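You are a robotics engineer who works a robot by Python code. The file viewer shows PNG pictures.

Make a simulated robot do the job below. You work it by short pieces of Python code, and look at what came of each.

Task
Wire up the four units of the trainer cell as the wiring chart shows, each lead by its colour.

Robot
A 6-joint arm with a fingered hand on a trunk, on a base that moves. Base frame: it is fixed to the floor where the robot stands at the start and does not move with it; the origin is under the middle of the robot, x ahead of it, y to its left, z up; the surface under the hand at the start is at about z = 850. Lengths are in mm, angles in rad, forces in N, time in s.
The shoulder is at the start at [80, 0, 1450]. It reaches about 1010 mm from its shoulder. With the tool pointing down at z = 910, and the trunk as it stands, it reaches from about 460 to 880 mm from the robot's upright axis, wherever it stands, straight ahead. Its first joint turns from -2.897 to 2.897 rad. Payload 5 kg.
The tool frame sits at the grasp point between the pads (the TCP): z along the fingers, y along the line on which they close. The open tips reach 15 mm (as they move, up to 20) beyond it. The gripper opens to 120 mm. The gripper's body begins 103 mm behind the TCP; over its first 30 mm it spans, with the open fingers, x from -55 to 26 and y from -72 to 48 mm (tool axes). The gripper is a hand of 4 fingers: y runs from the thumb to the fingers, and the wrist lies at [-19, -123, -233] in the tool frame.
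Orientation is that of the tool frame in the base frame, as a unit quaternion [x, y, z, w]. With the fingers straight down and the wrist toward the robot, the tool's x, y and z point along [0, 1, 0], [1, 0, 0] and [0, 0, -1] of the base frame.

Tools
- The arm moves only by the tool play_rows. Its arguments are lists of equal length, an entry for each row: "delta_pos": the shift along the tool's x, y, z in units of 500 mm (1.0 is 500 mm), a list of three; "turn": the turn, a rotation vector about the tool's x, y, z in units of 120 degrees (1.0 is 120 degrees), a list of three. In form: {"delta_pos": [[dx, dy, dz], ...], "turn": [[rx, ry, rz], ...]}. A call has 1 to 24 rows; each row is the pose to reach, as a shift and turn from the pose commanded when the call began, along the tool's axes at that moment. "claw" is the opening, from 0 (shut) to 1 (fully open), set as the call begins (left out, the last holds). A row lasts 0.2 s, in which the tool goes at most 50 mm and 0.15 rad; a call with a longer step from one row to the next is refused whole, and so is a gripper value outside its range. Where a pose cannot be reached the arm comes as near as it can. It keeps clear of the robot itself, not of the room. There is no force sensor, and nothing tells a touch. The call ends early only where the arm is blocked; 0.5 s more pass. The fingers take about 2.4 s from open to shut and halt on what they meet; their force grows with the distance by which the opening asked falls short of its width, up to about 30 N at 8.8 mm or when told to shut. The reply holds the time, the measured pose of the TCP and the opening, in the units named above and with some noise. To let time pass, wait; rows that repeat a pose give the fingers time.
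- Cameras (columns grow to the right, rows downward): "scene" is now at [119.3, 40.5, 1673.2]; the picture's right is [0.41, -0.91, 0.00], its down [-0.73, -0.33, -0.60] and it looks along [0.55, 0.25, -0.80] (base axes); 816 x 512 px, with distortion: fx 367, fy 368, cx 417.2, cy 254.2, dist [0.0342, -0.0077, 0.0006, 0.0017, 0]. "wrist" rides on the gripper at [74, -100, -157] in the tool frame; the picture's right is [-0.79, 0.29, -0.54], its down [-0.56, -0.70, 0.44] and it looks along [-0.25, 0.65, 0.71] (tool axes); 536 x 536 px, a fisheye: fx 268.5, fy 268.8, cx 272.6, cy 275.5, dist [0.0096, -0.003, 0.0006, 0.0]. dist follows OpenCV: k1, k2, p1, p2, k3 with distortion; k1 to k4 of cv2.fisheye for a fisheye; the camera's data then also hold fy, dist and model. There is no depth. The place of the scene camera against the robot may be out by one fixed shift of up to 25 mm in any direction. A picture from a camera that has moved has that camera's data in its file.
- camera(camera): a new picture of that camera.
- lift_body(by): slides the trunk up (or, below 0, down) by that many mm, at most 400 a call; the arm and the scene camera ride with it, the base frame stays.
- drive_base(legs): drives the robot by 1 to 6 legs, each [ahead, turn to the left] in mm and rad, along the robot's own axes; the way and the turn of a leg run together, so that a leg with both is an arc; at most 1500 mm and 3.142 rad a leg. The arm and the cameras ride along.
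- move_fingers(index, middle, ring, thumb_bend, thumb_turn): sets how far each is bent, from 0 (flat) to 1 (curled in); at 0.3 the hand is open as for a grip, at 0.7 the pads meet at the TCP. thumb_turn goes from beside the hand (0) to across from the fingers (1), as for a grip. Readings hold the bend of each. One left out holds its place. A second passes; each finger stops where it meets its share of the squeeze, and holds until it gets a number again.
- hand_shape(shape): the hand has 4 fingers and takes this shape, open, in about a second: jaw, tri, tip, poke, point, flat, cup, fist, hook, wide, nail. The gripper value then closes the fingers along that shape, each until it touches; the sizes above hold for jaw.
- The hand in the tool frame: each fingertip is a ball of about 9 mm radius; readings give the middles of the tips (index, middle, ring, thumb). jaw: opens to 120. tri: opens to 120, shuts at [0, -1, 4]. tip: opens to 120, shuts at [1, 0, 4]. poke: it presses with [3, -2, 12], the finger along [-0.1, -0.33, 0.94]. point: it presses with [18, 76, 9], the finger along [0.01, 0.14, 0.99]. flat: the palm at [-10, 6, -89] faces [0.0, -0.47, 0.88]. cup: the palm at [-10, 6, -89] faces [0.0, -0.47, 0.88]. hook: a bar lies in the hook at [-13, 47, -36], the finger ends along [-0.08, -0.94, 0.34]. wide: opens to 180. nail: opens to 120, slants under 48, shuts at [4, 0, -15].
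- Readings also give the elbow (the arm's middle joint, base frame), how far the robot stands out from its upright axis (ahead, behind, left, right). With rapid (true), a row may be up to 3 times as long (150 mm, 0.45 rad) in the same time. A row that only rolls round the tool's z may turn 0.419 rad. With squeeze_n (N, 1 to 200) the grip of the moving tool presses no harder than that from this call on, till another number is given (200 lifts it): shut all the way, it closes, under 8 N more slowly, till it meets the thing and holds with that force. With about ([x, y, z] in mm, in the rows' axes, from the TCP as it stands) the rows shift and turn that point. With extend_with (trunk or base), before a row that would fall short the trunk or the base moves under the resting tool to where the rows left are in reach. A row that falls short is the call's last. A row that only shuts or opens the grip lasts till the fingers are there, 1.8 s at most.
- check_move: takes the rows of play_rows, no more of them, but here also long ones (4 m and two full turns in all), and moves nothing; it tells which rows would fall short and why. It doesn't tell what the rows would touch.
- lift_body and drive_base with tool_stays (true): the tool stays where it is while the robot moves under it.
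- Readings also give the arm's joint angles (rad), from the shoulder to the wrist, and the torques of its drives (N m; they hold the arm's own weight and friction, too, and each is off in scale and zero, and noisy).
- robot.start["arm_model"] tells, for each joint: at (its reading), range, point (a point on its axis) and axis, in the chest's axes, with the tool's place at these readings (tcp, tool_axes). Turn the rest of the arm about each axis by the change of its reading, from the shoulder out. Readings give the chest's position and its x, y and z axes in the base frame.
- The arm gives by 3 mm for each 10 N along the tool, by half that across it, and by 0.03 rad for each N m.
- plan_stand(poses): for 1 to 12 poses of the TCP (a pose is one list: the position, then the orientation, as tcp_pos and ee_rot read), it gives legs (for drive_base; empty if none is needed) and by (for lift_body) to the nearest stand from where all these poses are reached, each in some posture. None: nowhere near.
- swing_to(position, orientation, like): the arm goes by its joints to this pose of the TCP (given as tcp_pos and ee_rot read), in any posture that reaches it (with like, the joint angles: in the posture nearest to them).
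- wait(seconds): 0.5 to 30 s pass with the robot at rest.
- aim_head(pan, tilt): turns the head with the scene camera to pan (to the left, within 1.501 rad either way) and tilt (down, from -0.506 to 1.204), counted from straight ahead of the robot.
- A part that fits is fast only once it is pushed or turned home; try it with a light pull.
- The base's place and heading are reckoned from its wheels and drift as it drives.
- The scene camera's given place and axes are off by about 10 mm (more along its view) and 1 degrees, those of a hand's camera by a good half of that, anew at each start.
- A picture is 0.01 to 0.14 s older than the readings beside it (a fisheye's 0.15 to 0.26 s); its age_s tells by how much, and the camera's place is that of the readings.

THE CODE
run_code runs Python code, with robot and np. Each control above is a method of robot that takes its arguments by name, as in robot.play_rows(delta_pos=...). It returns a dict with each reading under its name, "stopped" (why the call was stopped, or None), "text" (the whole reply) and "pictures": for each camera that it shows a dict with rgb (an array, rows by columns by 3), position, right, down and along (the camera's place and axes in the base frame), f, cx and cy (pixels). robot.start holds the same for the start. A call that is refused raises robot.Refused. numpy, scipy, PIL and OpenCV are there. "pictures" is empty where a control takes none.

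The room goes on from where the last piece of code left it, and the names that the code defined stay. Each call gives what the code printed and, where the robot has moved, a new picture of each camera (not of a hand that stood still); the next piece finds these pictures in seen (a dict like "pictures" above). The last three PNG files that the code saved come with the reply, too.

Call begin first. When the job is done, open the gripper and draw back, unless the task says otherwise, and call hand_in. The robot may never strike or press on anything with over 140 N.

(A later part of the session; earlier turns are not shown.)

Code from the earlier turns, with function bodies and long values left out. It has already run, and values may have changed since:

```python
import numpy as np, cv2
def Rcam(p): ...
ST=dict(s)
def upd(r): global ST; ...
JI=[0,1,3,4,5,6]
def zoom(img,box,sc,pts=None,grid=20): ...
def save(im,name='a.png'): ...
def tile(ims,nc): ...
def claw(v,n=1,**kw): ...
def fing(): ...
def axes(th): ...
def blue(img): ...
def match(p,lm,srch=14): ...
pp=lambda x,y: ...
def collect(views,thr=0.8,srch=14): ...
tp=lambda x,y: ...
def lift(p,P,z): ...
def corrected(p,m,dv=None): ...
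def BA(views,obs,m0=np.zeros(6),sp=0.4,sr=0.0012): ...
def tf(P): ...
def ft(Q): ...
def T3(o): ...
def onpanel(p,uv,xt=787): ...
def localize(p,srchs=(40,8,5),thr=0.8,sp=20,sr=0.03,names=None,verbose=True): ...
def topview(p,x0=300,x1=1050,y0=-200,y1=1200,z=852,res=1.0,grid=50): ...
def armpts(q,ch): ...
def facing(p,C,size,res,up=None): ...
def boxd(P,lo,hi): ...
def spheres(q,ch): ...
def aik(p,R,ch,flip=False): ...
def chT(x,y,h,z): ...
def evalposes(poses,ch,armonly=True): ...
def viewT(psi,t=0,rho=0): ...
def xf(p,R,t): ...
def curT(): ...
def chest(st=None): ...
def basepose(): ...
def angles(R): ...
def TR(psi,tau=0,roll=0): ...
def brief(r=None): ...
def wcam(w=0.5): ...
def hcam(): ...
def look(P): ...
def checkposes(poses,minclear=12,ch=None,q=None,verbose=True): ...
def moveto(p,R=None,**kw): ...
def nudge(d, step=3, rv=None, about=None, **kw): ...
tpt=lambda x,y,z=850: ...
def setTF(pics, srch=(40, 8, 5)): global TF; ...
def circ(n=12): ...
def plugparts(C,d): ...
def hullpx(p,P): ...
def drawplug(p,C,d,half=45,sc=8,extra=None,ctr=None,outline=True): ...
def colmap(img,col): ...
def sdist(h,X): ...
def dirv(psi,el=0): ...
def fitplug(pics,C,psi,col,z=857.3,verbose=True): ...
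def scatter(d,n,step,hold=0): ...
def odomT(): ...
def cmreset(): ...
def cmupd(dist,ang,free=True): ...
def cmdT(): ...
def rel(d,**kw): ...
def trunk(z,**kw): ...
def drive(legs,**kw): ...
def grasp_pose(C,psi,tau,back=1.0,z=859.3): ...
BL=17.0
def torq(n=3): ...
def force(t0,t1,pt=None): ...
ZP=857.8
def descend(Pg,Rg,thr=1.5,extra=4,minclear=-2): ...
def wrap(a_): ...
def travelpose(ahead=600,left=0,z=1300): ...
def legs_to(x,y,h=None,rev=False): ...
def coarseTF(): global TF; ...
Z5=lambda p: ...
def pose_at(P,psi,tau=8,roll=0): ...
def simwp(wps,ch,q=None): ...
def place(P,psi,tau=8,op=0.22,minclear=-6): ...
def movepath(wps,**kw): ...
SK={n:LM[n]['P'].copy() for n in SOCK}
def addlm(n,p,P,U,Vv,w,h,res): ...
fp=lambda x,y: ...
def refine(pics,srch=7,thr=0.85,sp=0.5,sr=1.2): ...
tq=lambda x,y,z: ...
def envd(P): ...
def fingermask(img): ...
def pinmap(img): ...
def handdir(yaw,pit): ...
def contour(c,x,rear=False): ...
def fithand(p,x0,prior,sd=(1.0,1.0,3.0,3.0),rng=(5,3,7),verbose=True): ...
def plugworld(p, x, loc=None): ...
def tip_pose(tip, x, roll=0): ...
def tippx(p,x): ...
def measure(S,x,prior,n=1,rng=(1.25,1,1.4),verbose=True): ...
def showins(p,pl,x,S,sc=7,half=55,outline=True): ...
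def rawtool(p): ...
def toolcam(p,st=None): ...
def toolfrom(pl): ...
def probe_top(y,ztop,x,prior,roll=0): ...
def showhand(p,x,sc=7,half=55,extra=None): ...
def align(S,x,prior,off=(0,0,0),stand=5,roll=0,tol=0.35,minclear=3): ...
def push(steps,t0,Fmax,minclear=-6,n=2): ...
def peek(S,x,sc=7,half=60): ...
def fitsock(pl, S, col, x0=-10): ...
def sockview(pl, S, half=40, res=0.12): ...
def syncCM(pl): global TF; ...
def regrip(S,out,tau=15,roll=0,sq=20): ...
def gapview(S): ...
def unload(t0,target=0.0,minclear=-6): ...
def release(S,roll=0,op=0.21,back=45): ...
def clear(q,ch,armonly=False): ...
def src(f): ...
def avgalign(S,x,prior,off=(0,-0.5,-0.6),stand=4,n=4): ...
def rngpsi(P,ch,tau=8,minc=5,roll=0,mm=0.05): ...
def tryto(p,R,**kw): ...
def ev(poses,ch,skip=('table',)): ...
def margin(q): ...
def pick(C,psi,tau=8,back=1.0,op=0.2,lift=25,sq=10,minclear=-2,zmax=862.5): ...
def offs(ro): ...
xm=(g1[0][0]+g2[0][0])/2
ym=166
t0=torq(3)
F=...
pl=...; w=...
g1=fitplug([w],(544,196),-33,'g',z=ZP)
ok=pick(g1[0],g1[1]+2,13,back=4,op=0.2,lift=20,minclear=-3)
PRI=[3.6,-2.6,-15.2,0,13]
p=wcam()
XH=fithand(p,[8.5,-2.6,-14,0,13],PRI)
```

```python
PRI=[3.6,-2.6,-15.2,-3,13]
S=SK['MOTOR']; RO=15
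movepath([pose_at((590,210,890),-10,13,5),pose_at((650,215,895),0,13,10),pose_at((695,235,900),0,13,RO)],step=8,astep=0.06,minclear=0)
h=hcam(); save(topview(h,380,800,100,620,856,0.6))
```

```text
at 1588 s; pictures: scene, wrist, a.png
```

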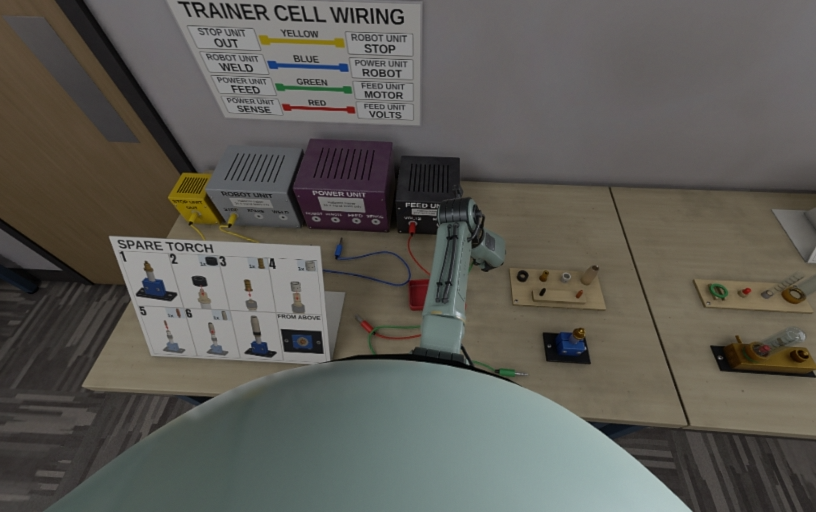

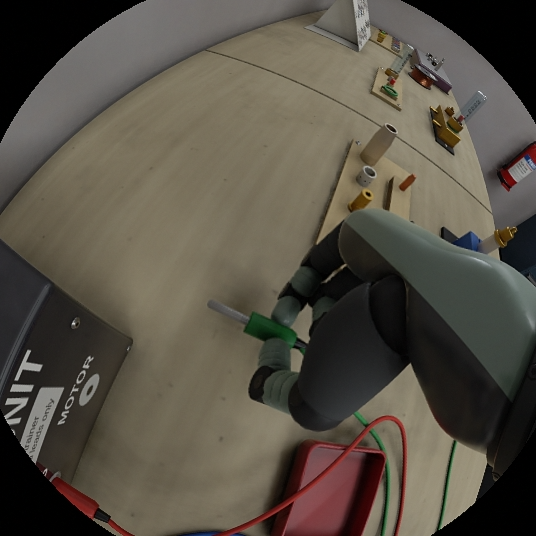

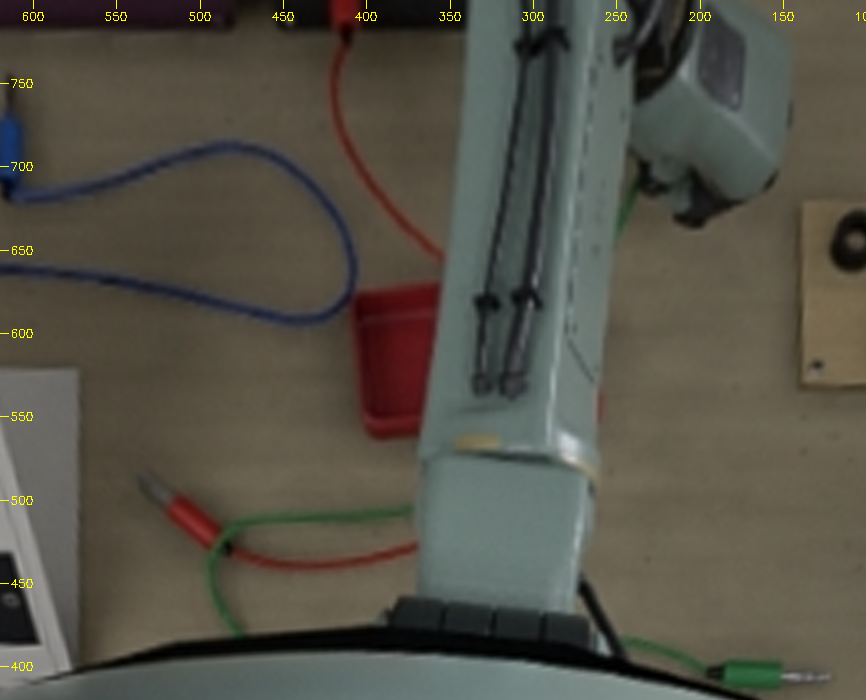

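```python
movepath([pose_at((705,280,903),0,13,RO),tip_pose(S-[25,0,0],XH,RO)],step=8,astep=0.06,minclear=0)
p,pl,XH,tip=measure(S,XH,PRI,rng=(2.5,2,2.8)); brief()
save(showins(p,pl,XH,S))
```

```text
loc n 5 med 0.1 out 0 d [ 0.819 -0.768  1.043  1.56   1.698 -1.211] sd [0.1 0.2 0.2 1.1 1.  0.6]
hand fit [  7.7  -4.  -13.5  -2.6  13. ] tip [53.4 -6.1 -3. ] px [[247.8, 321.6], [206.7, 303.0]]
  tip-socket [-23.4  -3.6   0.5] front [-53.4  -3.7  -0.1] dir deg [0.1 1. ]
t 1591.4 tcp [711.8 323.3 883.4] psi,tau,roll [-2.1 13.4 15.2] q [-0.056, 0.442, 0.0, 1.187, -0.405, -1.473, 1.773] grip 9.0 base [  12.43  357.63   -0.   1500.34]
at 1591 s; pictures: scene, wrist, a.png
```

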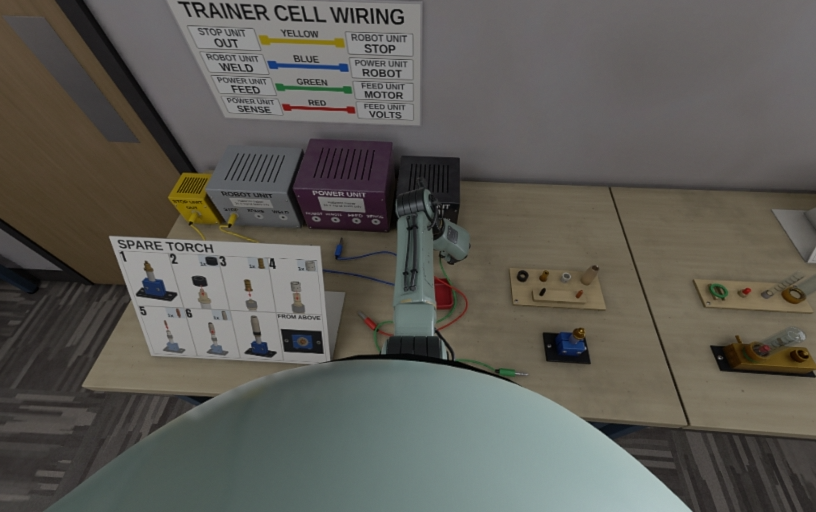

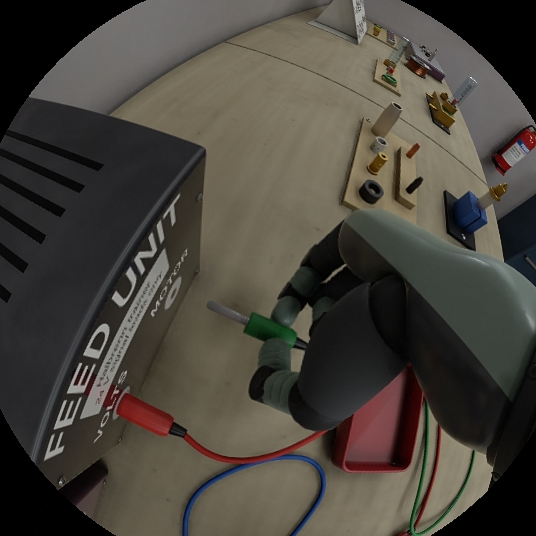

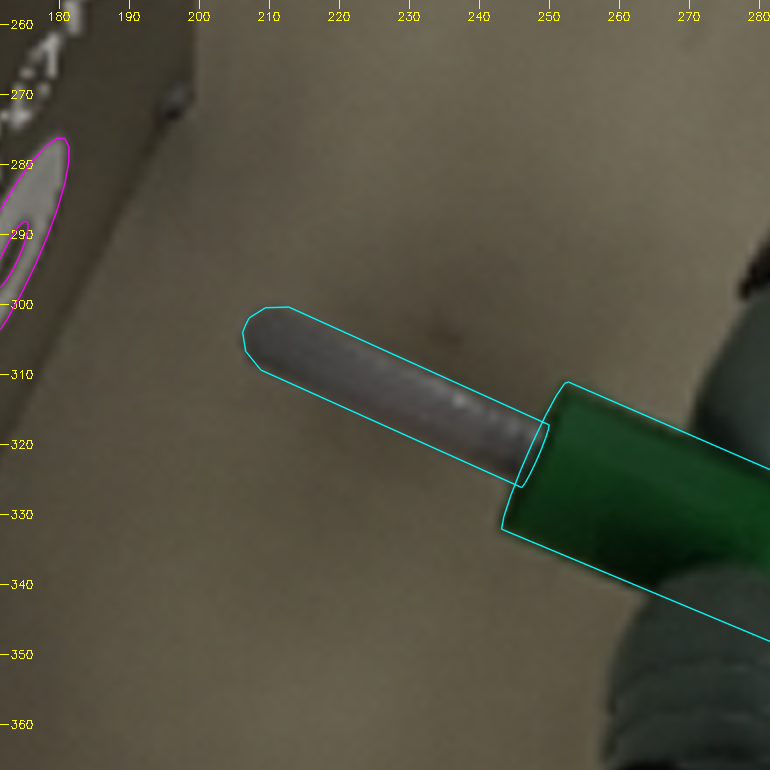

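```python
moveto(*tip_pose(S-[14,-2,0],XH,RO),step=4,minclear=3,free=False)
p,pl,XH,tip=align(S,XH,PRI,offs(RO),stand=7,roll=RO)
XH=avgalign(S,XH,PRI,offs(RO),stand=4,n=3)
t0=torq(5)
ok=push([3,2,2,2,2],t0,3.0)
save(peek(S,XH))
```

```text
loc n 5 med 0.15 out 0 d [ 0.948  0.168  0.285  2.855  0.954 -2.403] sd [0.1 0.2 0.2 1.2 1.  0.7]
hand fit [  7.7  -4.  -13.6  -2.6  12.8] tip [53.4 -6.1 -3.1] px [[247.9, 321.7], [206.7, 303.0]]
  tip-socket [-12.8  -0.5  -0.4] front [-42.8  -0.4  -0.4] dir deg [-0.3  0.1]
too few 1
  tip-socket [-8.3  1.   0.5] front [-38.3   1.2   0.4] dir deg [-0.4  0.2]
too few 1
  tip-socket [-6.8 -2.3  1.8] front [-36.7  -0.7   1.4] dir deg [-3.   0.8]
too few 1
  tip-socket [-6.9  0.8  0.8] front [-36.8   2.3   0.3] dir deg [-2.8  0.9]
  tip-socket [-6.3  1.3  1.2] front [-36.3   1.8   0.9] dir deg [-0.9  0.7]
  tip-socket [-6.3  1.2  1.1] front [-36.3   1.8   0.8] dir deg [-1.1  0.6]
  tip-socket [-6.4  1.2  1.1] front [-36.4   1.7   0.8] dir deg [-1.1  0.5]
corr [ 2.3 -0.9 -0.4]
  cmd x 733.6 read [734.1 328.  885.2] F [-0.   0.1  0.3] 9.0
  cmd x 735.6 read [737.3 328.6 885.9] F [ 0.3 -0.1 -0.3] 9.0
  cmd x 737.6 read [737.3 329.  884.6] F [-0.4  0.1  0.3] 9.0
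  cmd x 739.6 read [739.4 328.  882.9] F [ 0.2 -0.   0.4] 9.0
  cmd x 741.6 read [742.3 329.  883.7] F [-0.3 -0.  -0.1] 9.0
too few 1
  model front [-24.3   1.5  -0.1] tool [741.  327.1 883.8]
at 1609 s; pictures: scene, wrist, a.png
```

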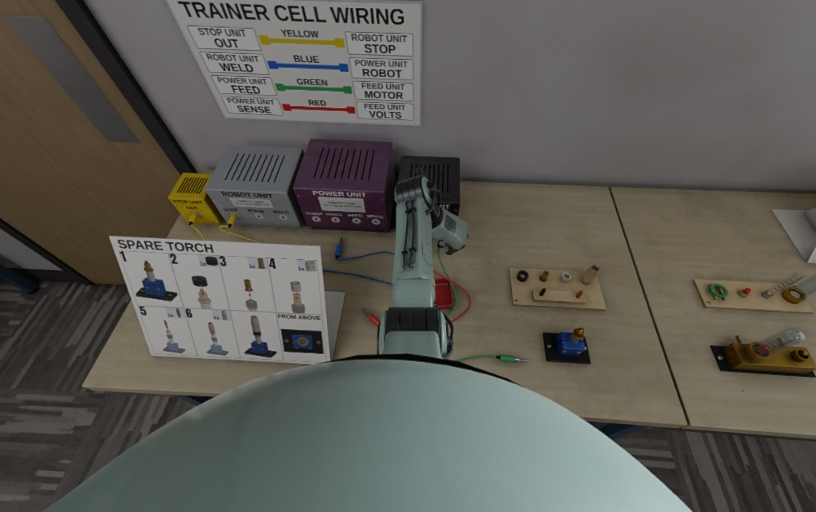

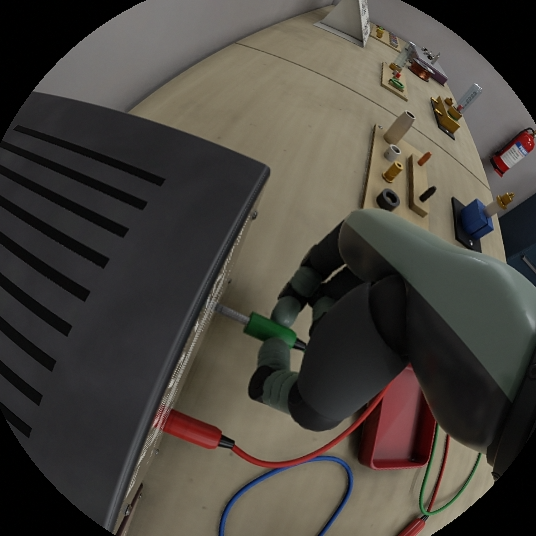

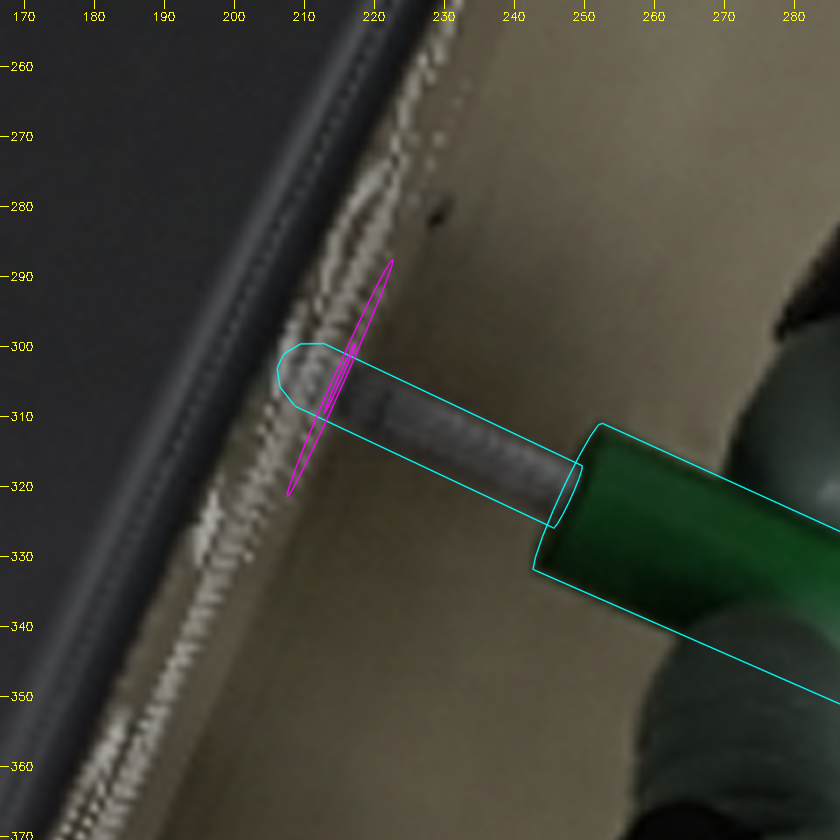

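```python
def pushhome(S,x,t0,sq=22,Fmax=20):
    # the pin is about 6 mm in; push until the tool stands still past the flush position
    push([3,3],t0,5)
    claw(0,n=2,squeeze_n=sq); upd(robot.wait(seconds=0.5))
    R=cmdT()[1]; front=lambda p:(p+R@(x[:3]+handdir(*np.radians(x[3:5]))*BL))[0]-S[0]
    Fs=[]
    for k in range(22):
        fr=front(curT()[0]); d=3 if fr<-14 else 2 if fr<-1 else 1.3
        rel((d,0,0),step=1.5,minclear=-8,free=False)
        T=[];P=[]
        for j in range(3):
            upd(robot.wait(seconds=0.5)); T.append(ST['joint torques']); P.append(curT()[0])
        F=force(t0,np.mean(T,0)[JI]); fr=front(np.mean(P,0)); print('  front %.1f cmd %.1f F'%(fr,front(cmdT()[0])),F.round(1),ST['grip_width'])
        if -8<fr<-1: Fs.append(-F[0])
        if -F[0]>Fmax: break
        if fr>0.5 and -F[0]>(np.median(Fs) if Fs else 10)+4.0: break
        if fr>5: break
pushhome(S,XH,t0)
save(peek(S,XH))
```

```text
cmd x 744.6 read [744.2 327.9 884.4] F [ 0.4 -0.2 -0.6] 9.0
  cmd x 747.6 read [746.9 328.2 885. ] F [-3.  -0.3  0.2] 9.0
  front -16.9 cmd -14.6 F [-6.3 -0.8  0.8] 7.4
  front -14.3 cmd -11.6 F [-6.6 -0.1  0.4] 7.5
  front -12.8 cmd -8.6 F [-6.3 -0.2  0.1] 7.6
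  front -11.6 cmd -6.6 F [-9.2  1.   1.2] 7.7
  front -9.8 cmd -4.6 F [-11.5   1.6   2.3] 7.8
  front -9.6 cmd -2.6 F [-15.2   1.6   2.4] 7.8
  front -7.0 cmd -0.6 F [-14.5   1.1   2.6] 7.7
  front -6.6 cmd 1.4 F [-14.3  -0.4   2. ] 7.8
  front -0.8 cmd 3.4 F [-11.   -0.5   0.5] 7.8
  front -0.4 cmd 4.7 F [-11.1  -0.6   0.5] 7.8
  front 1.1 cmd 6.0 F [-11.7  -0.8   1.1] 7.8
  front 0.9 cmd 7.3 F [-11.6  -1.8   1. ] 7.7
  front 1.1 cmd 8.6 F [-13.4  -0.7   1.2] 7.7
  front 1.3 cmd 9.9 F [-15.3  -0.5   1.4] 7.7
  front 1.4 cmd 11.2 F [-16.1  -0.3   3.4] 7.9
  front 3.4 cmd 12.5 F [-17.1  -0.7   1.9] 7.9
  front 5.9 cmd 13.8 F [-18.8  -0.9   2.5] 7.9
too few 1
  model front [5.2 0.5 1.5] tool [770.4 326.1 885.5]
at 1650 s; pictures: scene, wrist, a.png
```

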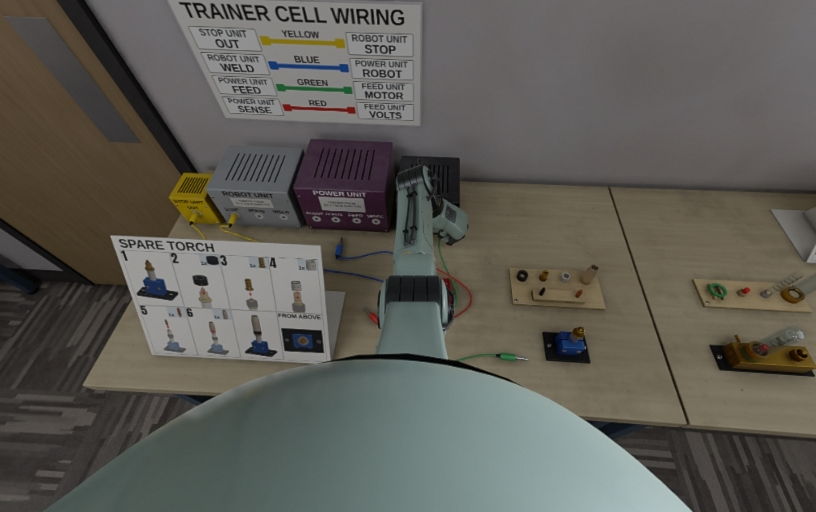

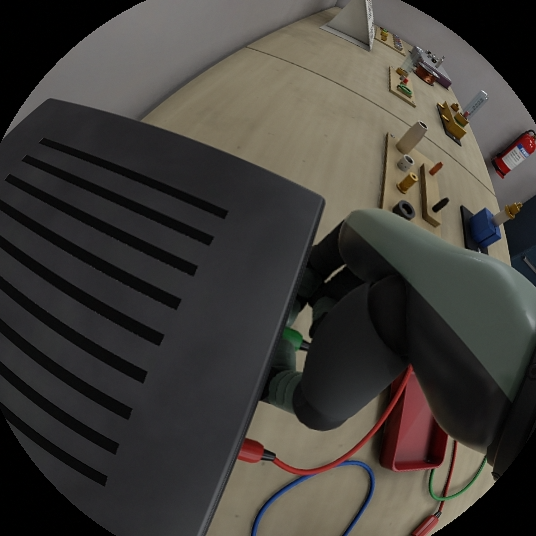

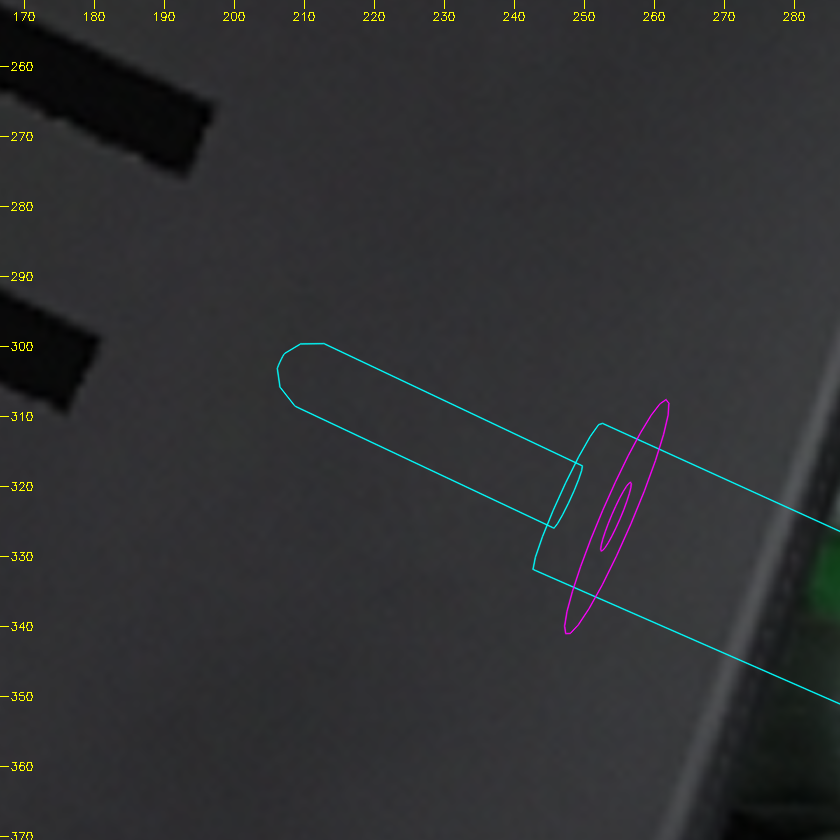

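```python
def finish(S,t0):
    for k in range(14):
        F=force(t0,torq(3))
        if F[0]>2.0: break
        rel((-min(2.0,max(0.7,(3.0-F[0])*0.35)),0,0),step=1.5,minclear=-10,free=False)
    print('  light pull',F.round(1),curT()[0].round(1))
    rel((1,0,0),step=1.5,minclear=-10,free=False); release(S)
finish(S,t0)
save(gapview(S))
```

```text
light pull [ 3.5 -1.   0.1] [767.8 329.  885.3]
too few 1
  tool [717.1 317.1 916.5] cmd [718.3 320.8 915. ]
at 1669 s; pictures: scene, wrist, a.png
```

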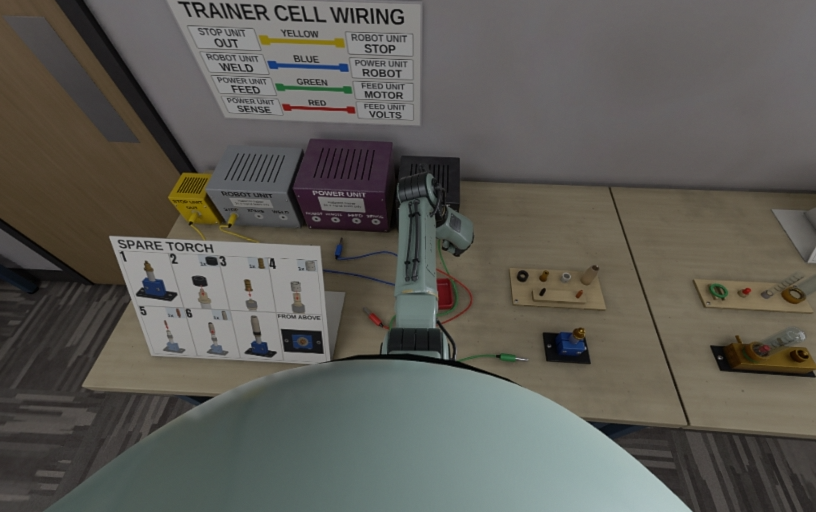

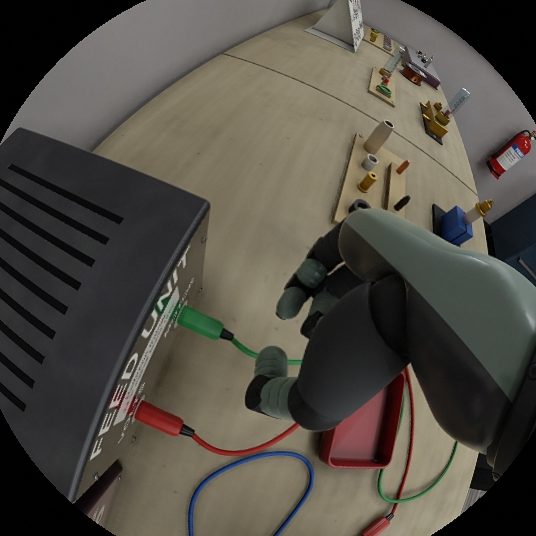

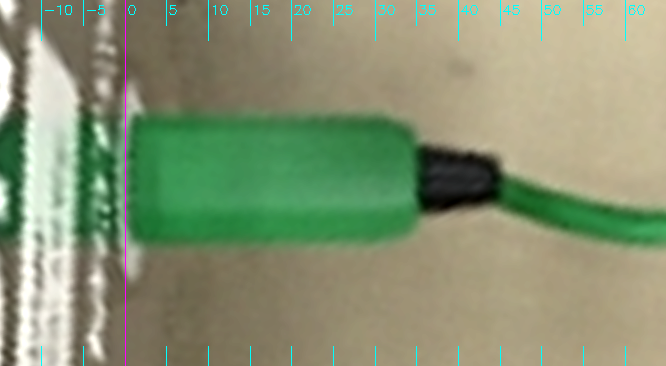

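```python
movepath([pose_at((680,300,980),20,10,15),pose_at((600,240,1010),80,8),pose_at((500,150,1020),110,5)],step=25,minclear=5)
wa=wcam(); pa=localize(wa,(4,3),sp=1.0,sr=0.002) or wa; h=hcam()
save(tile([topview(pa,300,800,60,720,856,0.7),topview(h,300,800,60,720,856,0.7)],2))
```

```text
loc n 27 med 0.06 out 0 d [-0.595 -1.645  0.669  0.449  0.656 -1.004] sd [0.2 0.2 0.3 0.4 0.5 0.3]
at 1674 s; pictures: scene, wrist, a.png
```

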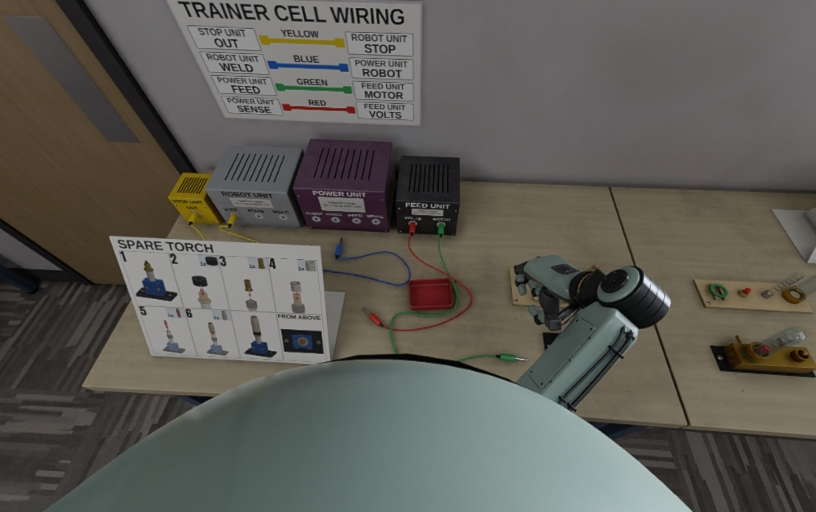

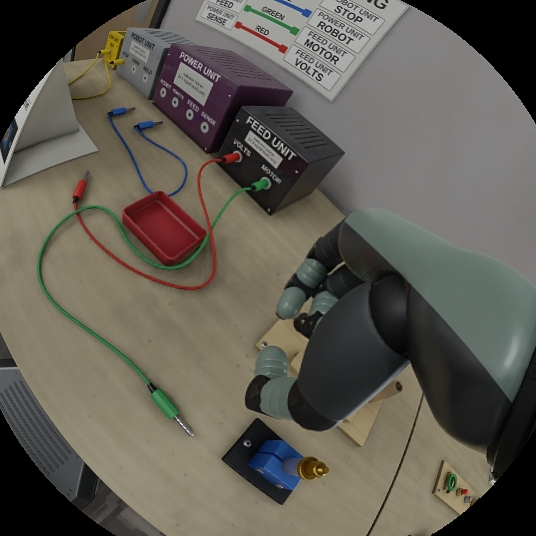

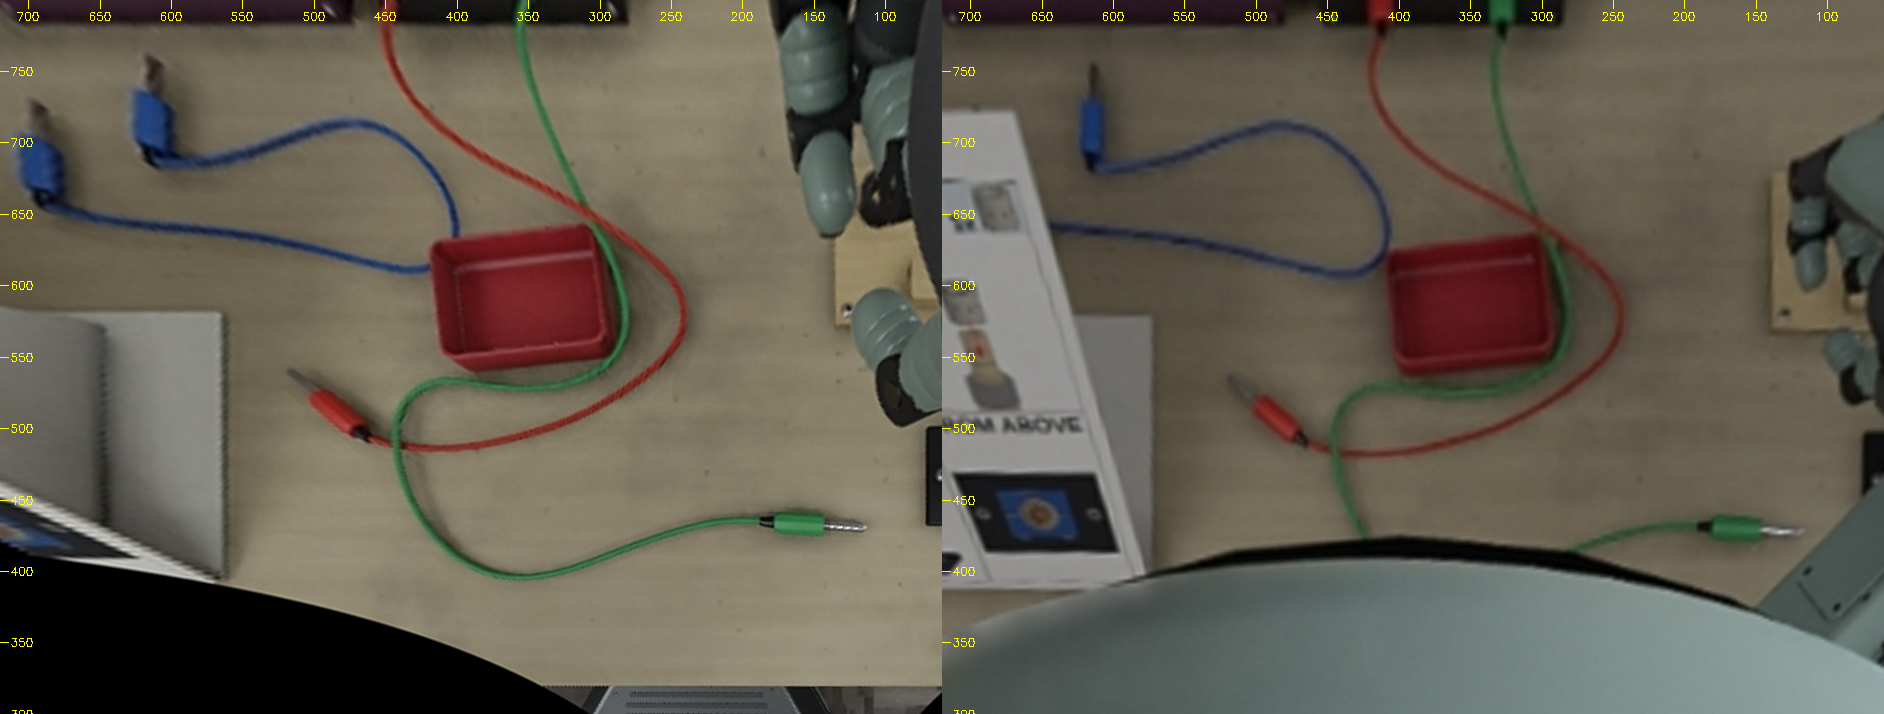

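```python
g2=fitplug([pa],(433,161),-93,'g',z=ZP); r2=fitplug([pa],(510,485),50,'r',z=ZP)
moveto(*pose_at((445,175,920),88,3),step=20,minclear=0)
ok=pick(g2[0]+[0.8,0,0],g2[1]+180,3,back=0,op=0.2,lift=10,minclear=-3)
if ok:
    movepath([pose_at((460,190,870),125,3),pose_at((485,205,870),165,3)],step=10,astep=0.08,minclear=-2)
    place((485,205),165,3)
    movepath([pose_at((540,200,935),90,5)],step=20,astep=0.12,minclear=0)
    w=wcam(); pl=localize(w,(4,3),sp=1.0,sr=0.002) or w; print(toolfrom(pl)[0]-cmdT()[0])
    save(topview(pl,340,660,80,560,857,0.6))
```

```text
plug g [432.9 160.9 -93.8] rms 0.14
plug r [510.5 481.1  51.1] rms 0.21
  touch: ball z 859.1 F [1.5 0.  5. ] xy err [ 0.9 -0. ]
nail 10.3 [0.74, 1.0, 1.0, 0.48, 1.0] [[5.1, 12.6, -15.1], [-10.8, -2.7, -68.4], [-33.2, -4.8, -76.1], [2.7, -17.0, -17.0]]
  down at ball z 859.0 [-0.2  0.   3. ]
loc n 11 med 0.04 out 0 d [-0.118 -1.934  0.95   1.003 -1.158 -0.978] sd [0.3 0.3 0.3 0.6 1.  0.5]
[-0.238  0.193  0.48 ]
at 1718 s; pictures: scene, wrist, pick.png, a.png
```

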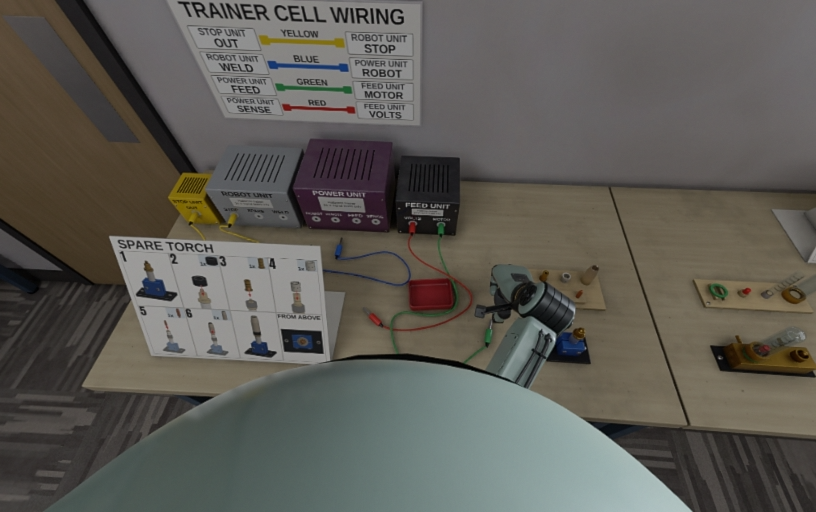

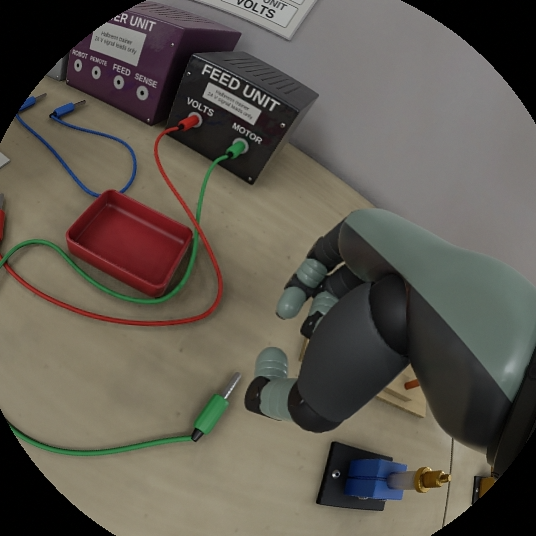

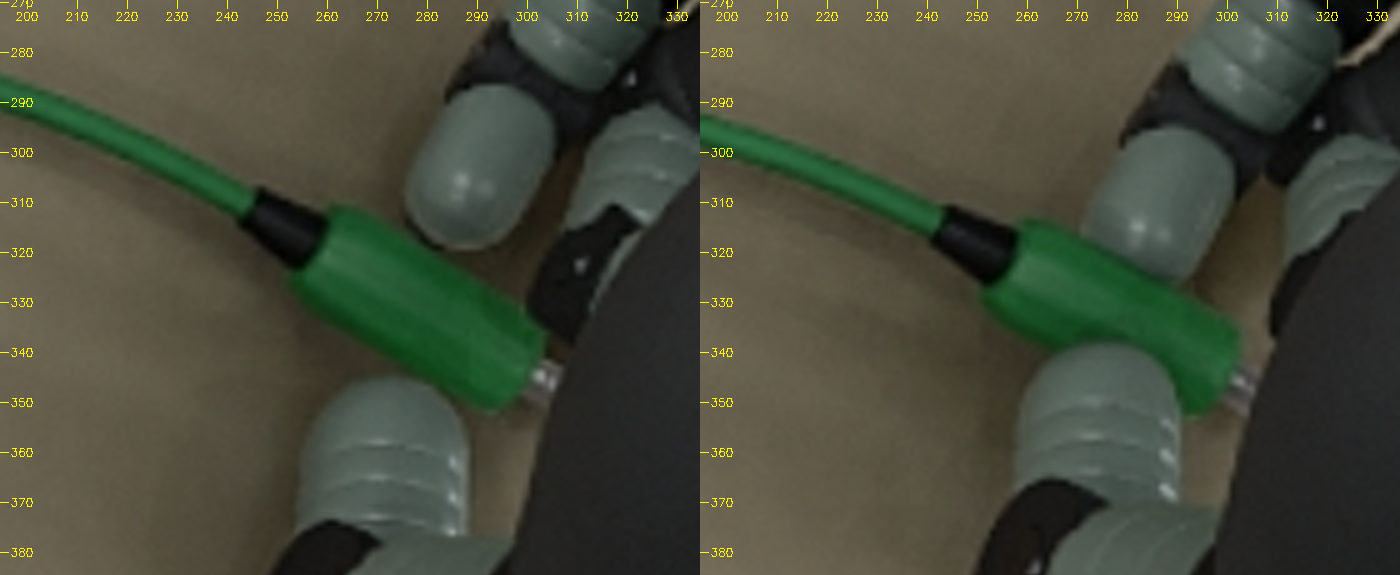

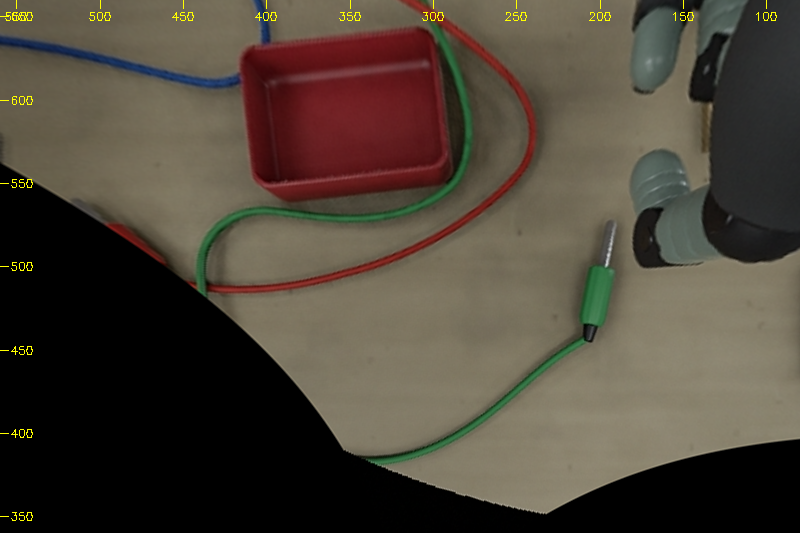

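```python
g2=fitplug([pl],(482,202),-11,'g',z=ZP)
movepath([pose_at((530,200,930),-9,13),pose_at((490,202,915),-9,13)],step=15,astep=0.12,minclear=0)
ok=pick(g2[0],g2[1]+2,13,back=4.5,op=0.2,lift=20,minclear=-3)
PRI=[3.6,-2.6,-15.2,-2,13]
p=wcam(); XH=fithand(p,[8.5,-2.6,-14,0,13],PRI); save(showhand(p,XH))
S=SK['FEED']; RO=45
wp=[pose_at((540,250,980),0,13,5),pose_at((610,340,1110),5,13,20),pose_at((670,440,1120),10,13,35),pose_at((700,530,1010),5,13,RO),tip_pose(S-[30,0,-20],XH,RO),tip_pose(S-[25,0,0],XH,RO)]
print(movepath(wp,step=12,astep=0.06,minclear=0,dry=True))
```

```text
plug g [481.6 202.4 -11.1] rms 0.12
  touch: ball z 859.8 F [0.3 0.6 2.8] xy err [-0.7  0.7]
nail 8.7 [0.74, 1.0, 1.0, 0.48, 1.0] [[4.7, 12.0, -13.8], [-10.5, -3.2, -67.0], [-33.2, -5.9, -74.6], [3.3, -18.4, -16.7]]
hand fit [  8.5  -4.7 -13.1  -1.4  12.4] tip [54.4 -5.8 -3. ] px [[246.5, 321.5], [205.6, 301.7]]
check BAD (18.8, 'table', 'hand10') margin -0.13 jump 0.05 [-0.26  0.5   0.    1.1   0.08 -1.41  1.98]
False
at 1741 s; pictures: scene, wrist, pick.png, a.png
```

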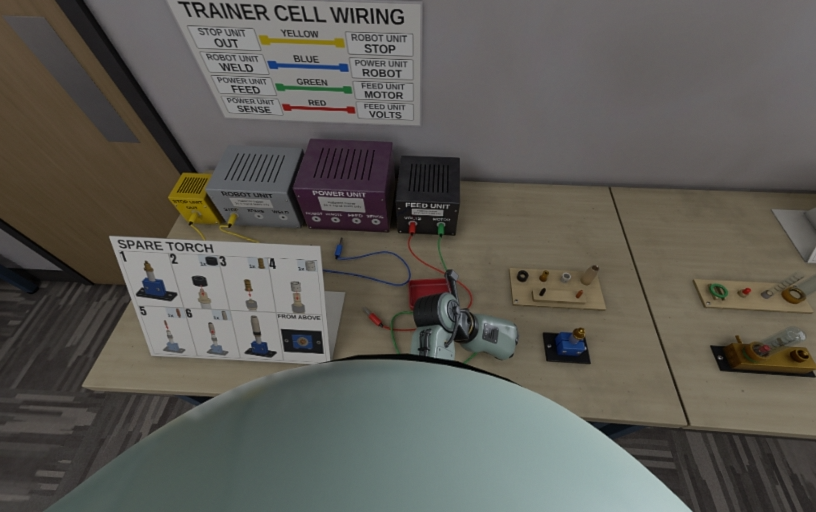

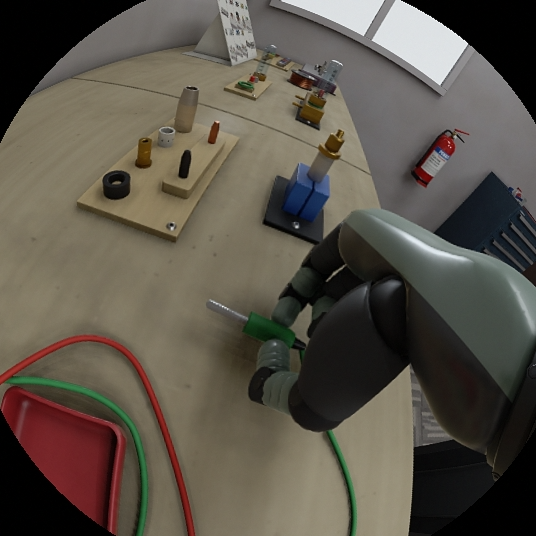

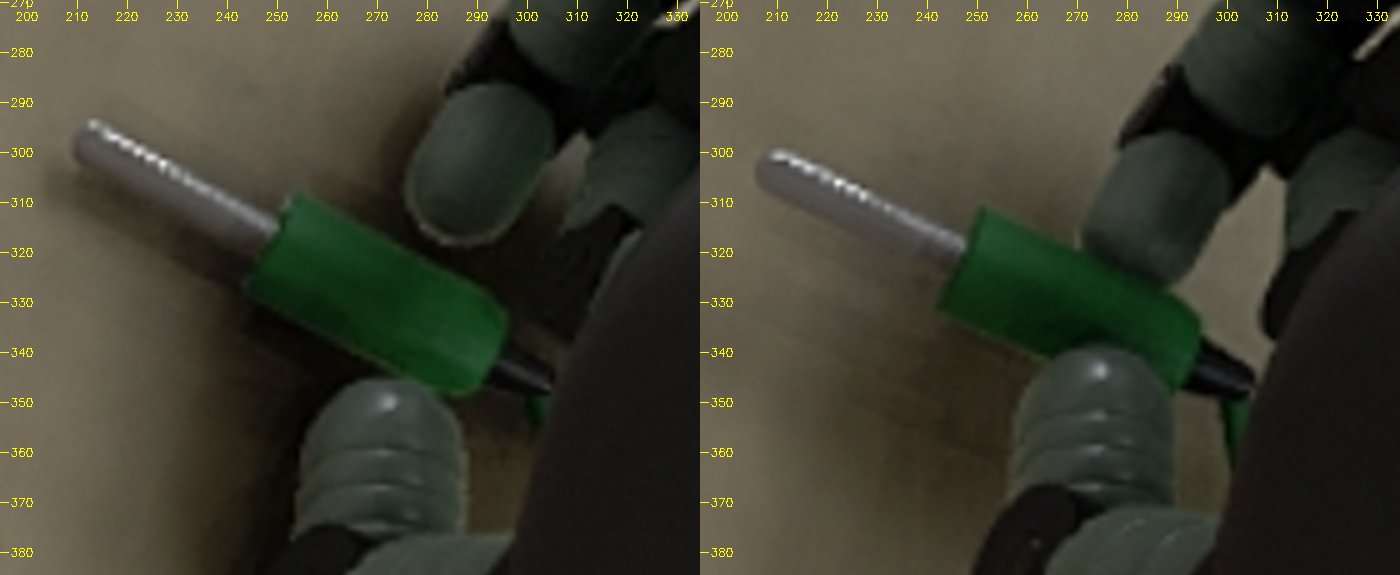

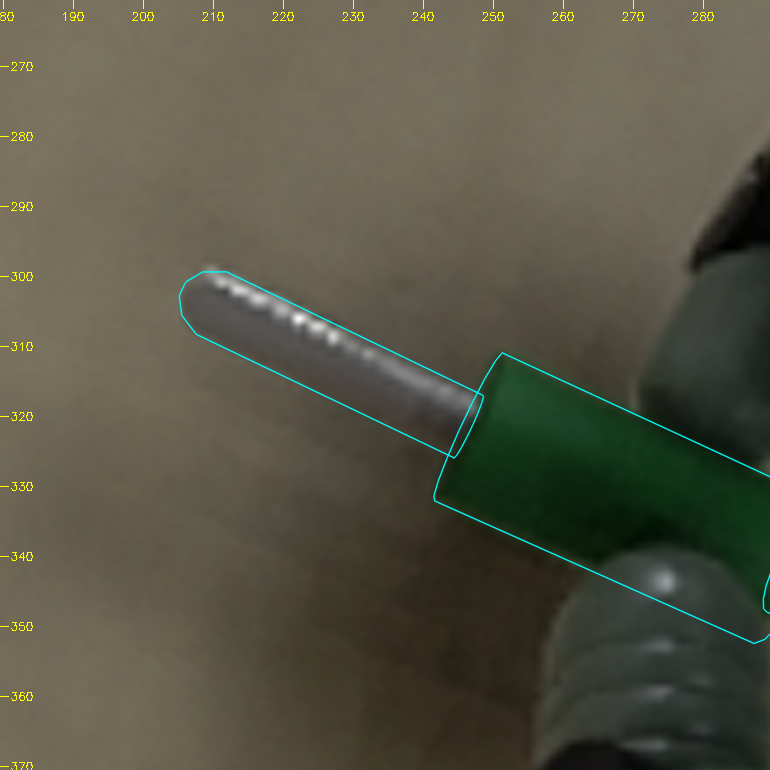

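```python
for z in (1500,1560):
    ch=chT(12,357,0,z)
    for tau in (13,28):
        wp=[pose_at((540,250,980),0,tau,5),pose_at((610,340,1110),5,tau,20),pose_at((670,440,1120),10,tau,35),pose_at((700,530,1010),5,tau,RO),tip_pose(S-[25,0,0],XH,RO),tip_pose(S+[34,0,0],XH,RO)]
        print(z,tau,[ev([w_],ch) for w_ in wp])
```

```text
1500 13 [((109.6, 'board', 'hand10'), 0.27), ((191.6, 'sign', 'hand8'), -0.13), ((144.3, 'sign', 'hand8'), -0.1), ((69.3, 'power', 'hand9'), 0.26), ((46.4, 'sign', 'fore'), 0.59), ((5.8, 'power', 'hand9'), 0.41)]
1500 28 [((108.9, 'tray', 'hand8'), 0.16), ((190.0, 'sign', 'hand8'), 0.09), ((140.9, 'sign', 'hand8'), 0.08), ((69.8, 'sign', 'hand1'), 0.44), ((46.4, 'sign', 'fore'), 0.59), ((5.8, 'power', 'hand9'), 0.41)]
1560 13 [((109.6, 'board', 'hand10'), 0.27), ((191.5, 'sign', 'hand8'), 0.03), ((144.2, 'sign', 'hand8'), 0.04), ((69.3, 'power', 'hand9'), 0.42), ((48.9, 'power', 'hand15'), 0.55), (None, -1)]
1560 28 [((108.9, 'tray', 'hand8'), 0.14), ((190.0, 'sign', 'hand8'), 0.26), ((140.9, 'sign', 'hand8'), 0.24), ((69.8, 'sign', 'hand1'), 0.59), ((48.9, 'power', 'hand15'), 0.55), (None, -1)]
at 1741 s; pictures: none, as the robot has not moved
```

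```python
movepath([pose_at((530,240,970),0,20,5),pose_at((600,320,1110),5,32,20)],step=10,astep=0.05,minclear=0)
h1=hcam()
movepath([pose_at((670,420,1140),10,32,35)],step=10,astep=0.05,minclear=0)
h2=hcam(); fing()
save(tile([zoom(h1['rgb'],(300,180,520,380),4),zoom(h2['rgb'],(300,180,520,380),4)],2))
```

```text
nail 8.1 [0.74, 0.99, 1.0, 0.48, 1.0] [[4.7, 12.0, -13.8], [-11.3, -2.9, -66.2], [-33.2, -5.9, -74.6], [3.1, -18.0, -16.7]]
at 1751 s; pictures: scene, wrist, a.png
```

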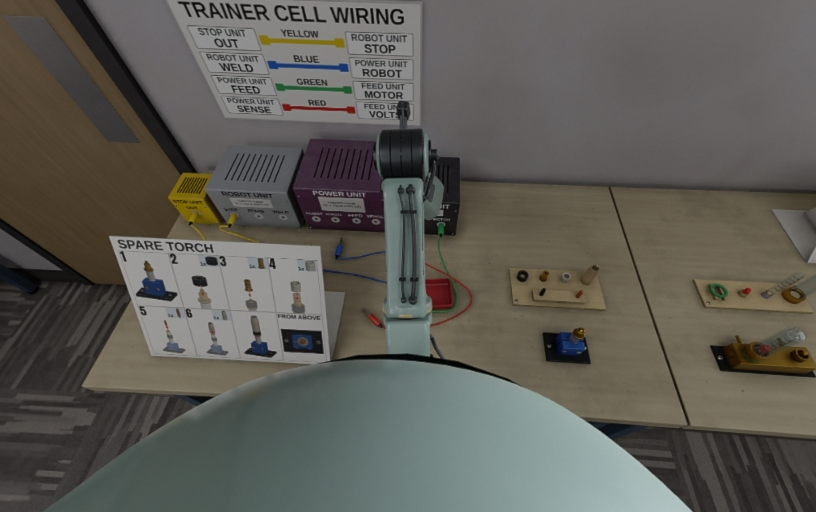

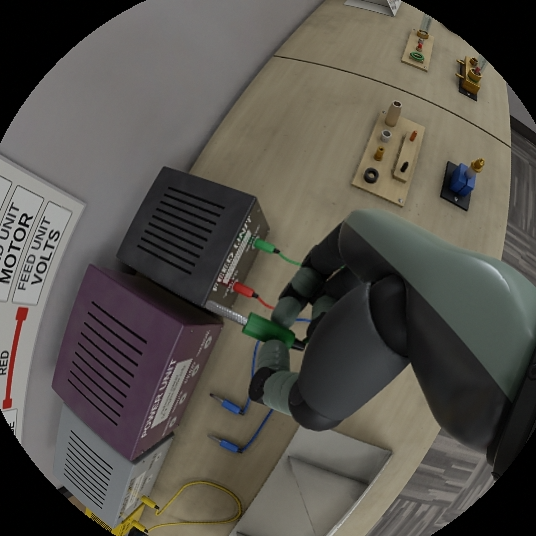

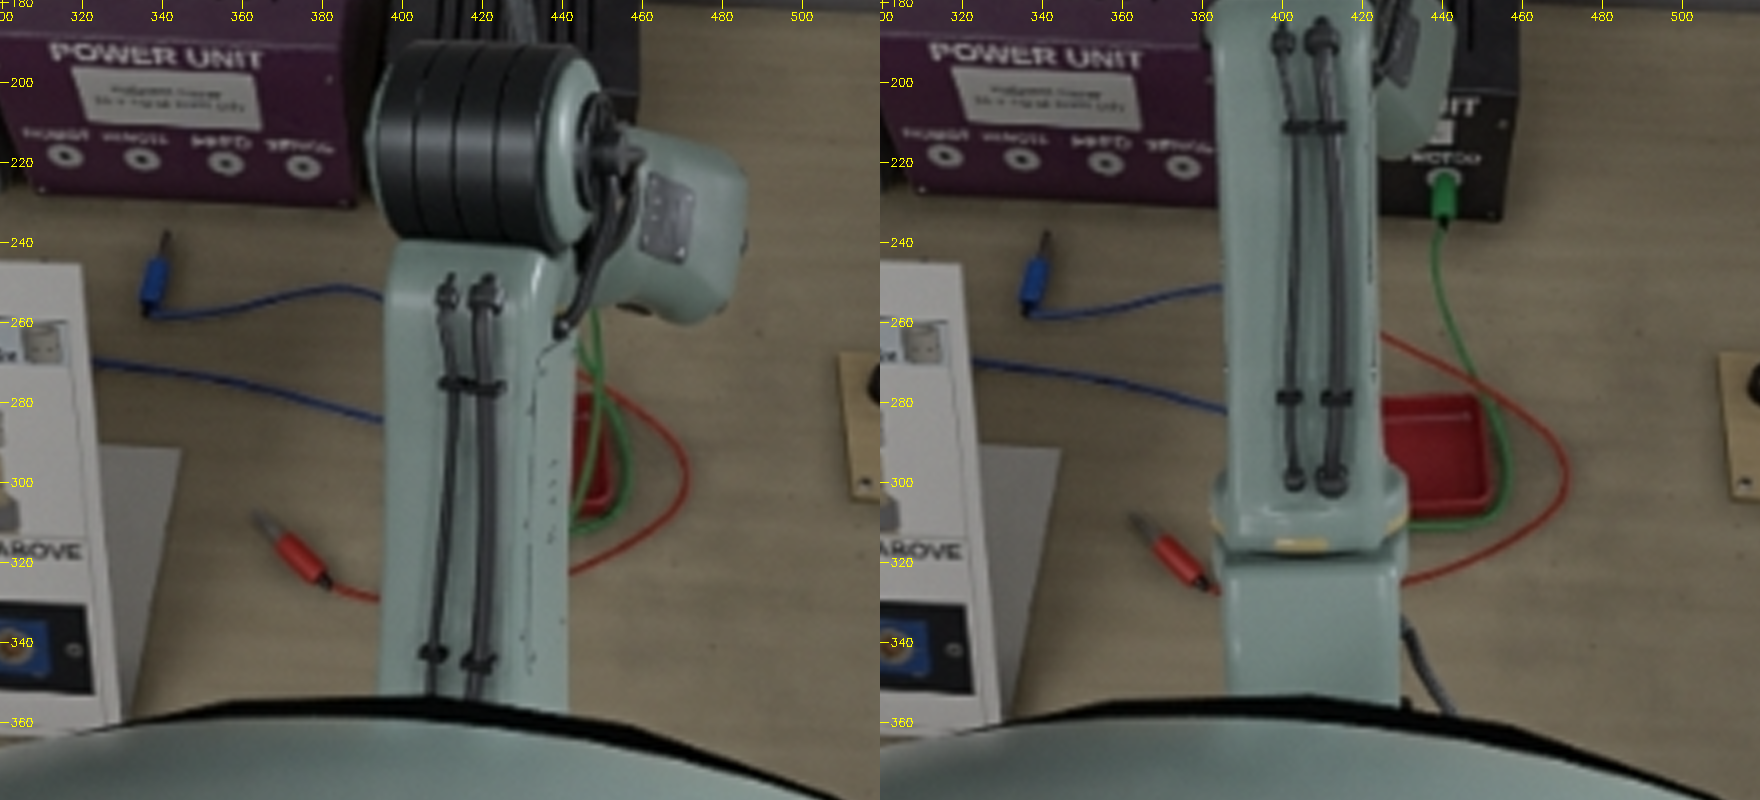

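```python
movepath([pose_at((725,540,1090),5,26,RO)],step=10,astep=0.05,minclear=0)
h1=hcam(); w1=wcam(0)
movepath([pose_at((715,565,980),2,16,RO)],step=10,astep=0.05,minclear=0)
h2=hcam(); fing()
save(tile([zoom(h1['rgb'],(300,180,520,380),4),zoom(h2['rgb'],(300,180,520,380),4)],2))
```

```text
nail 9.0 [0.74, 0.99, 1.0, 0.48, 1.0] [[4.7, 12.0, -13.8], [-11.3, -2.9, -66.2], [-33.2, -5.9, -74.6], [2.7, -18.1, -17.4]]
at 1757 s; pictures: scene, wrist, a.png
```

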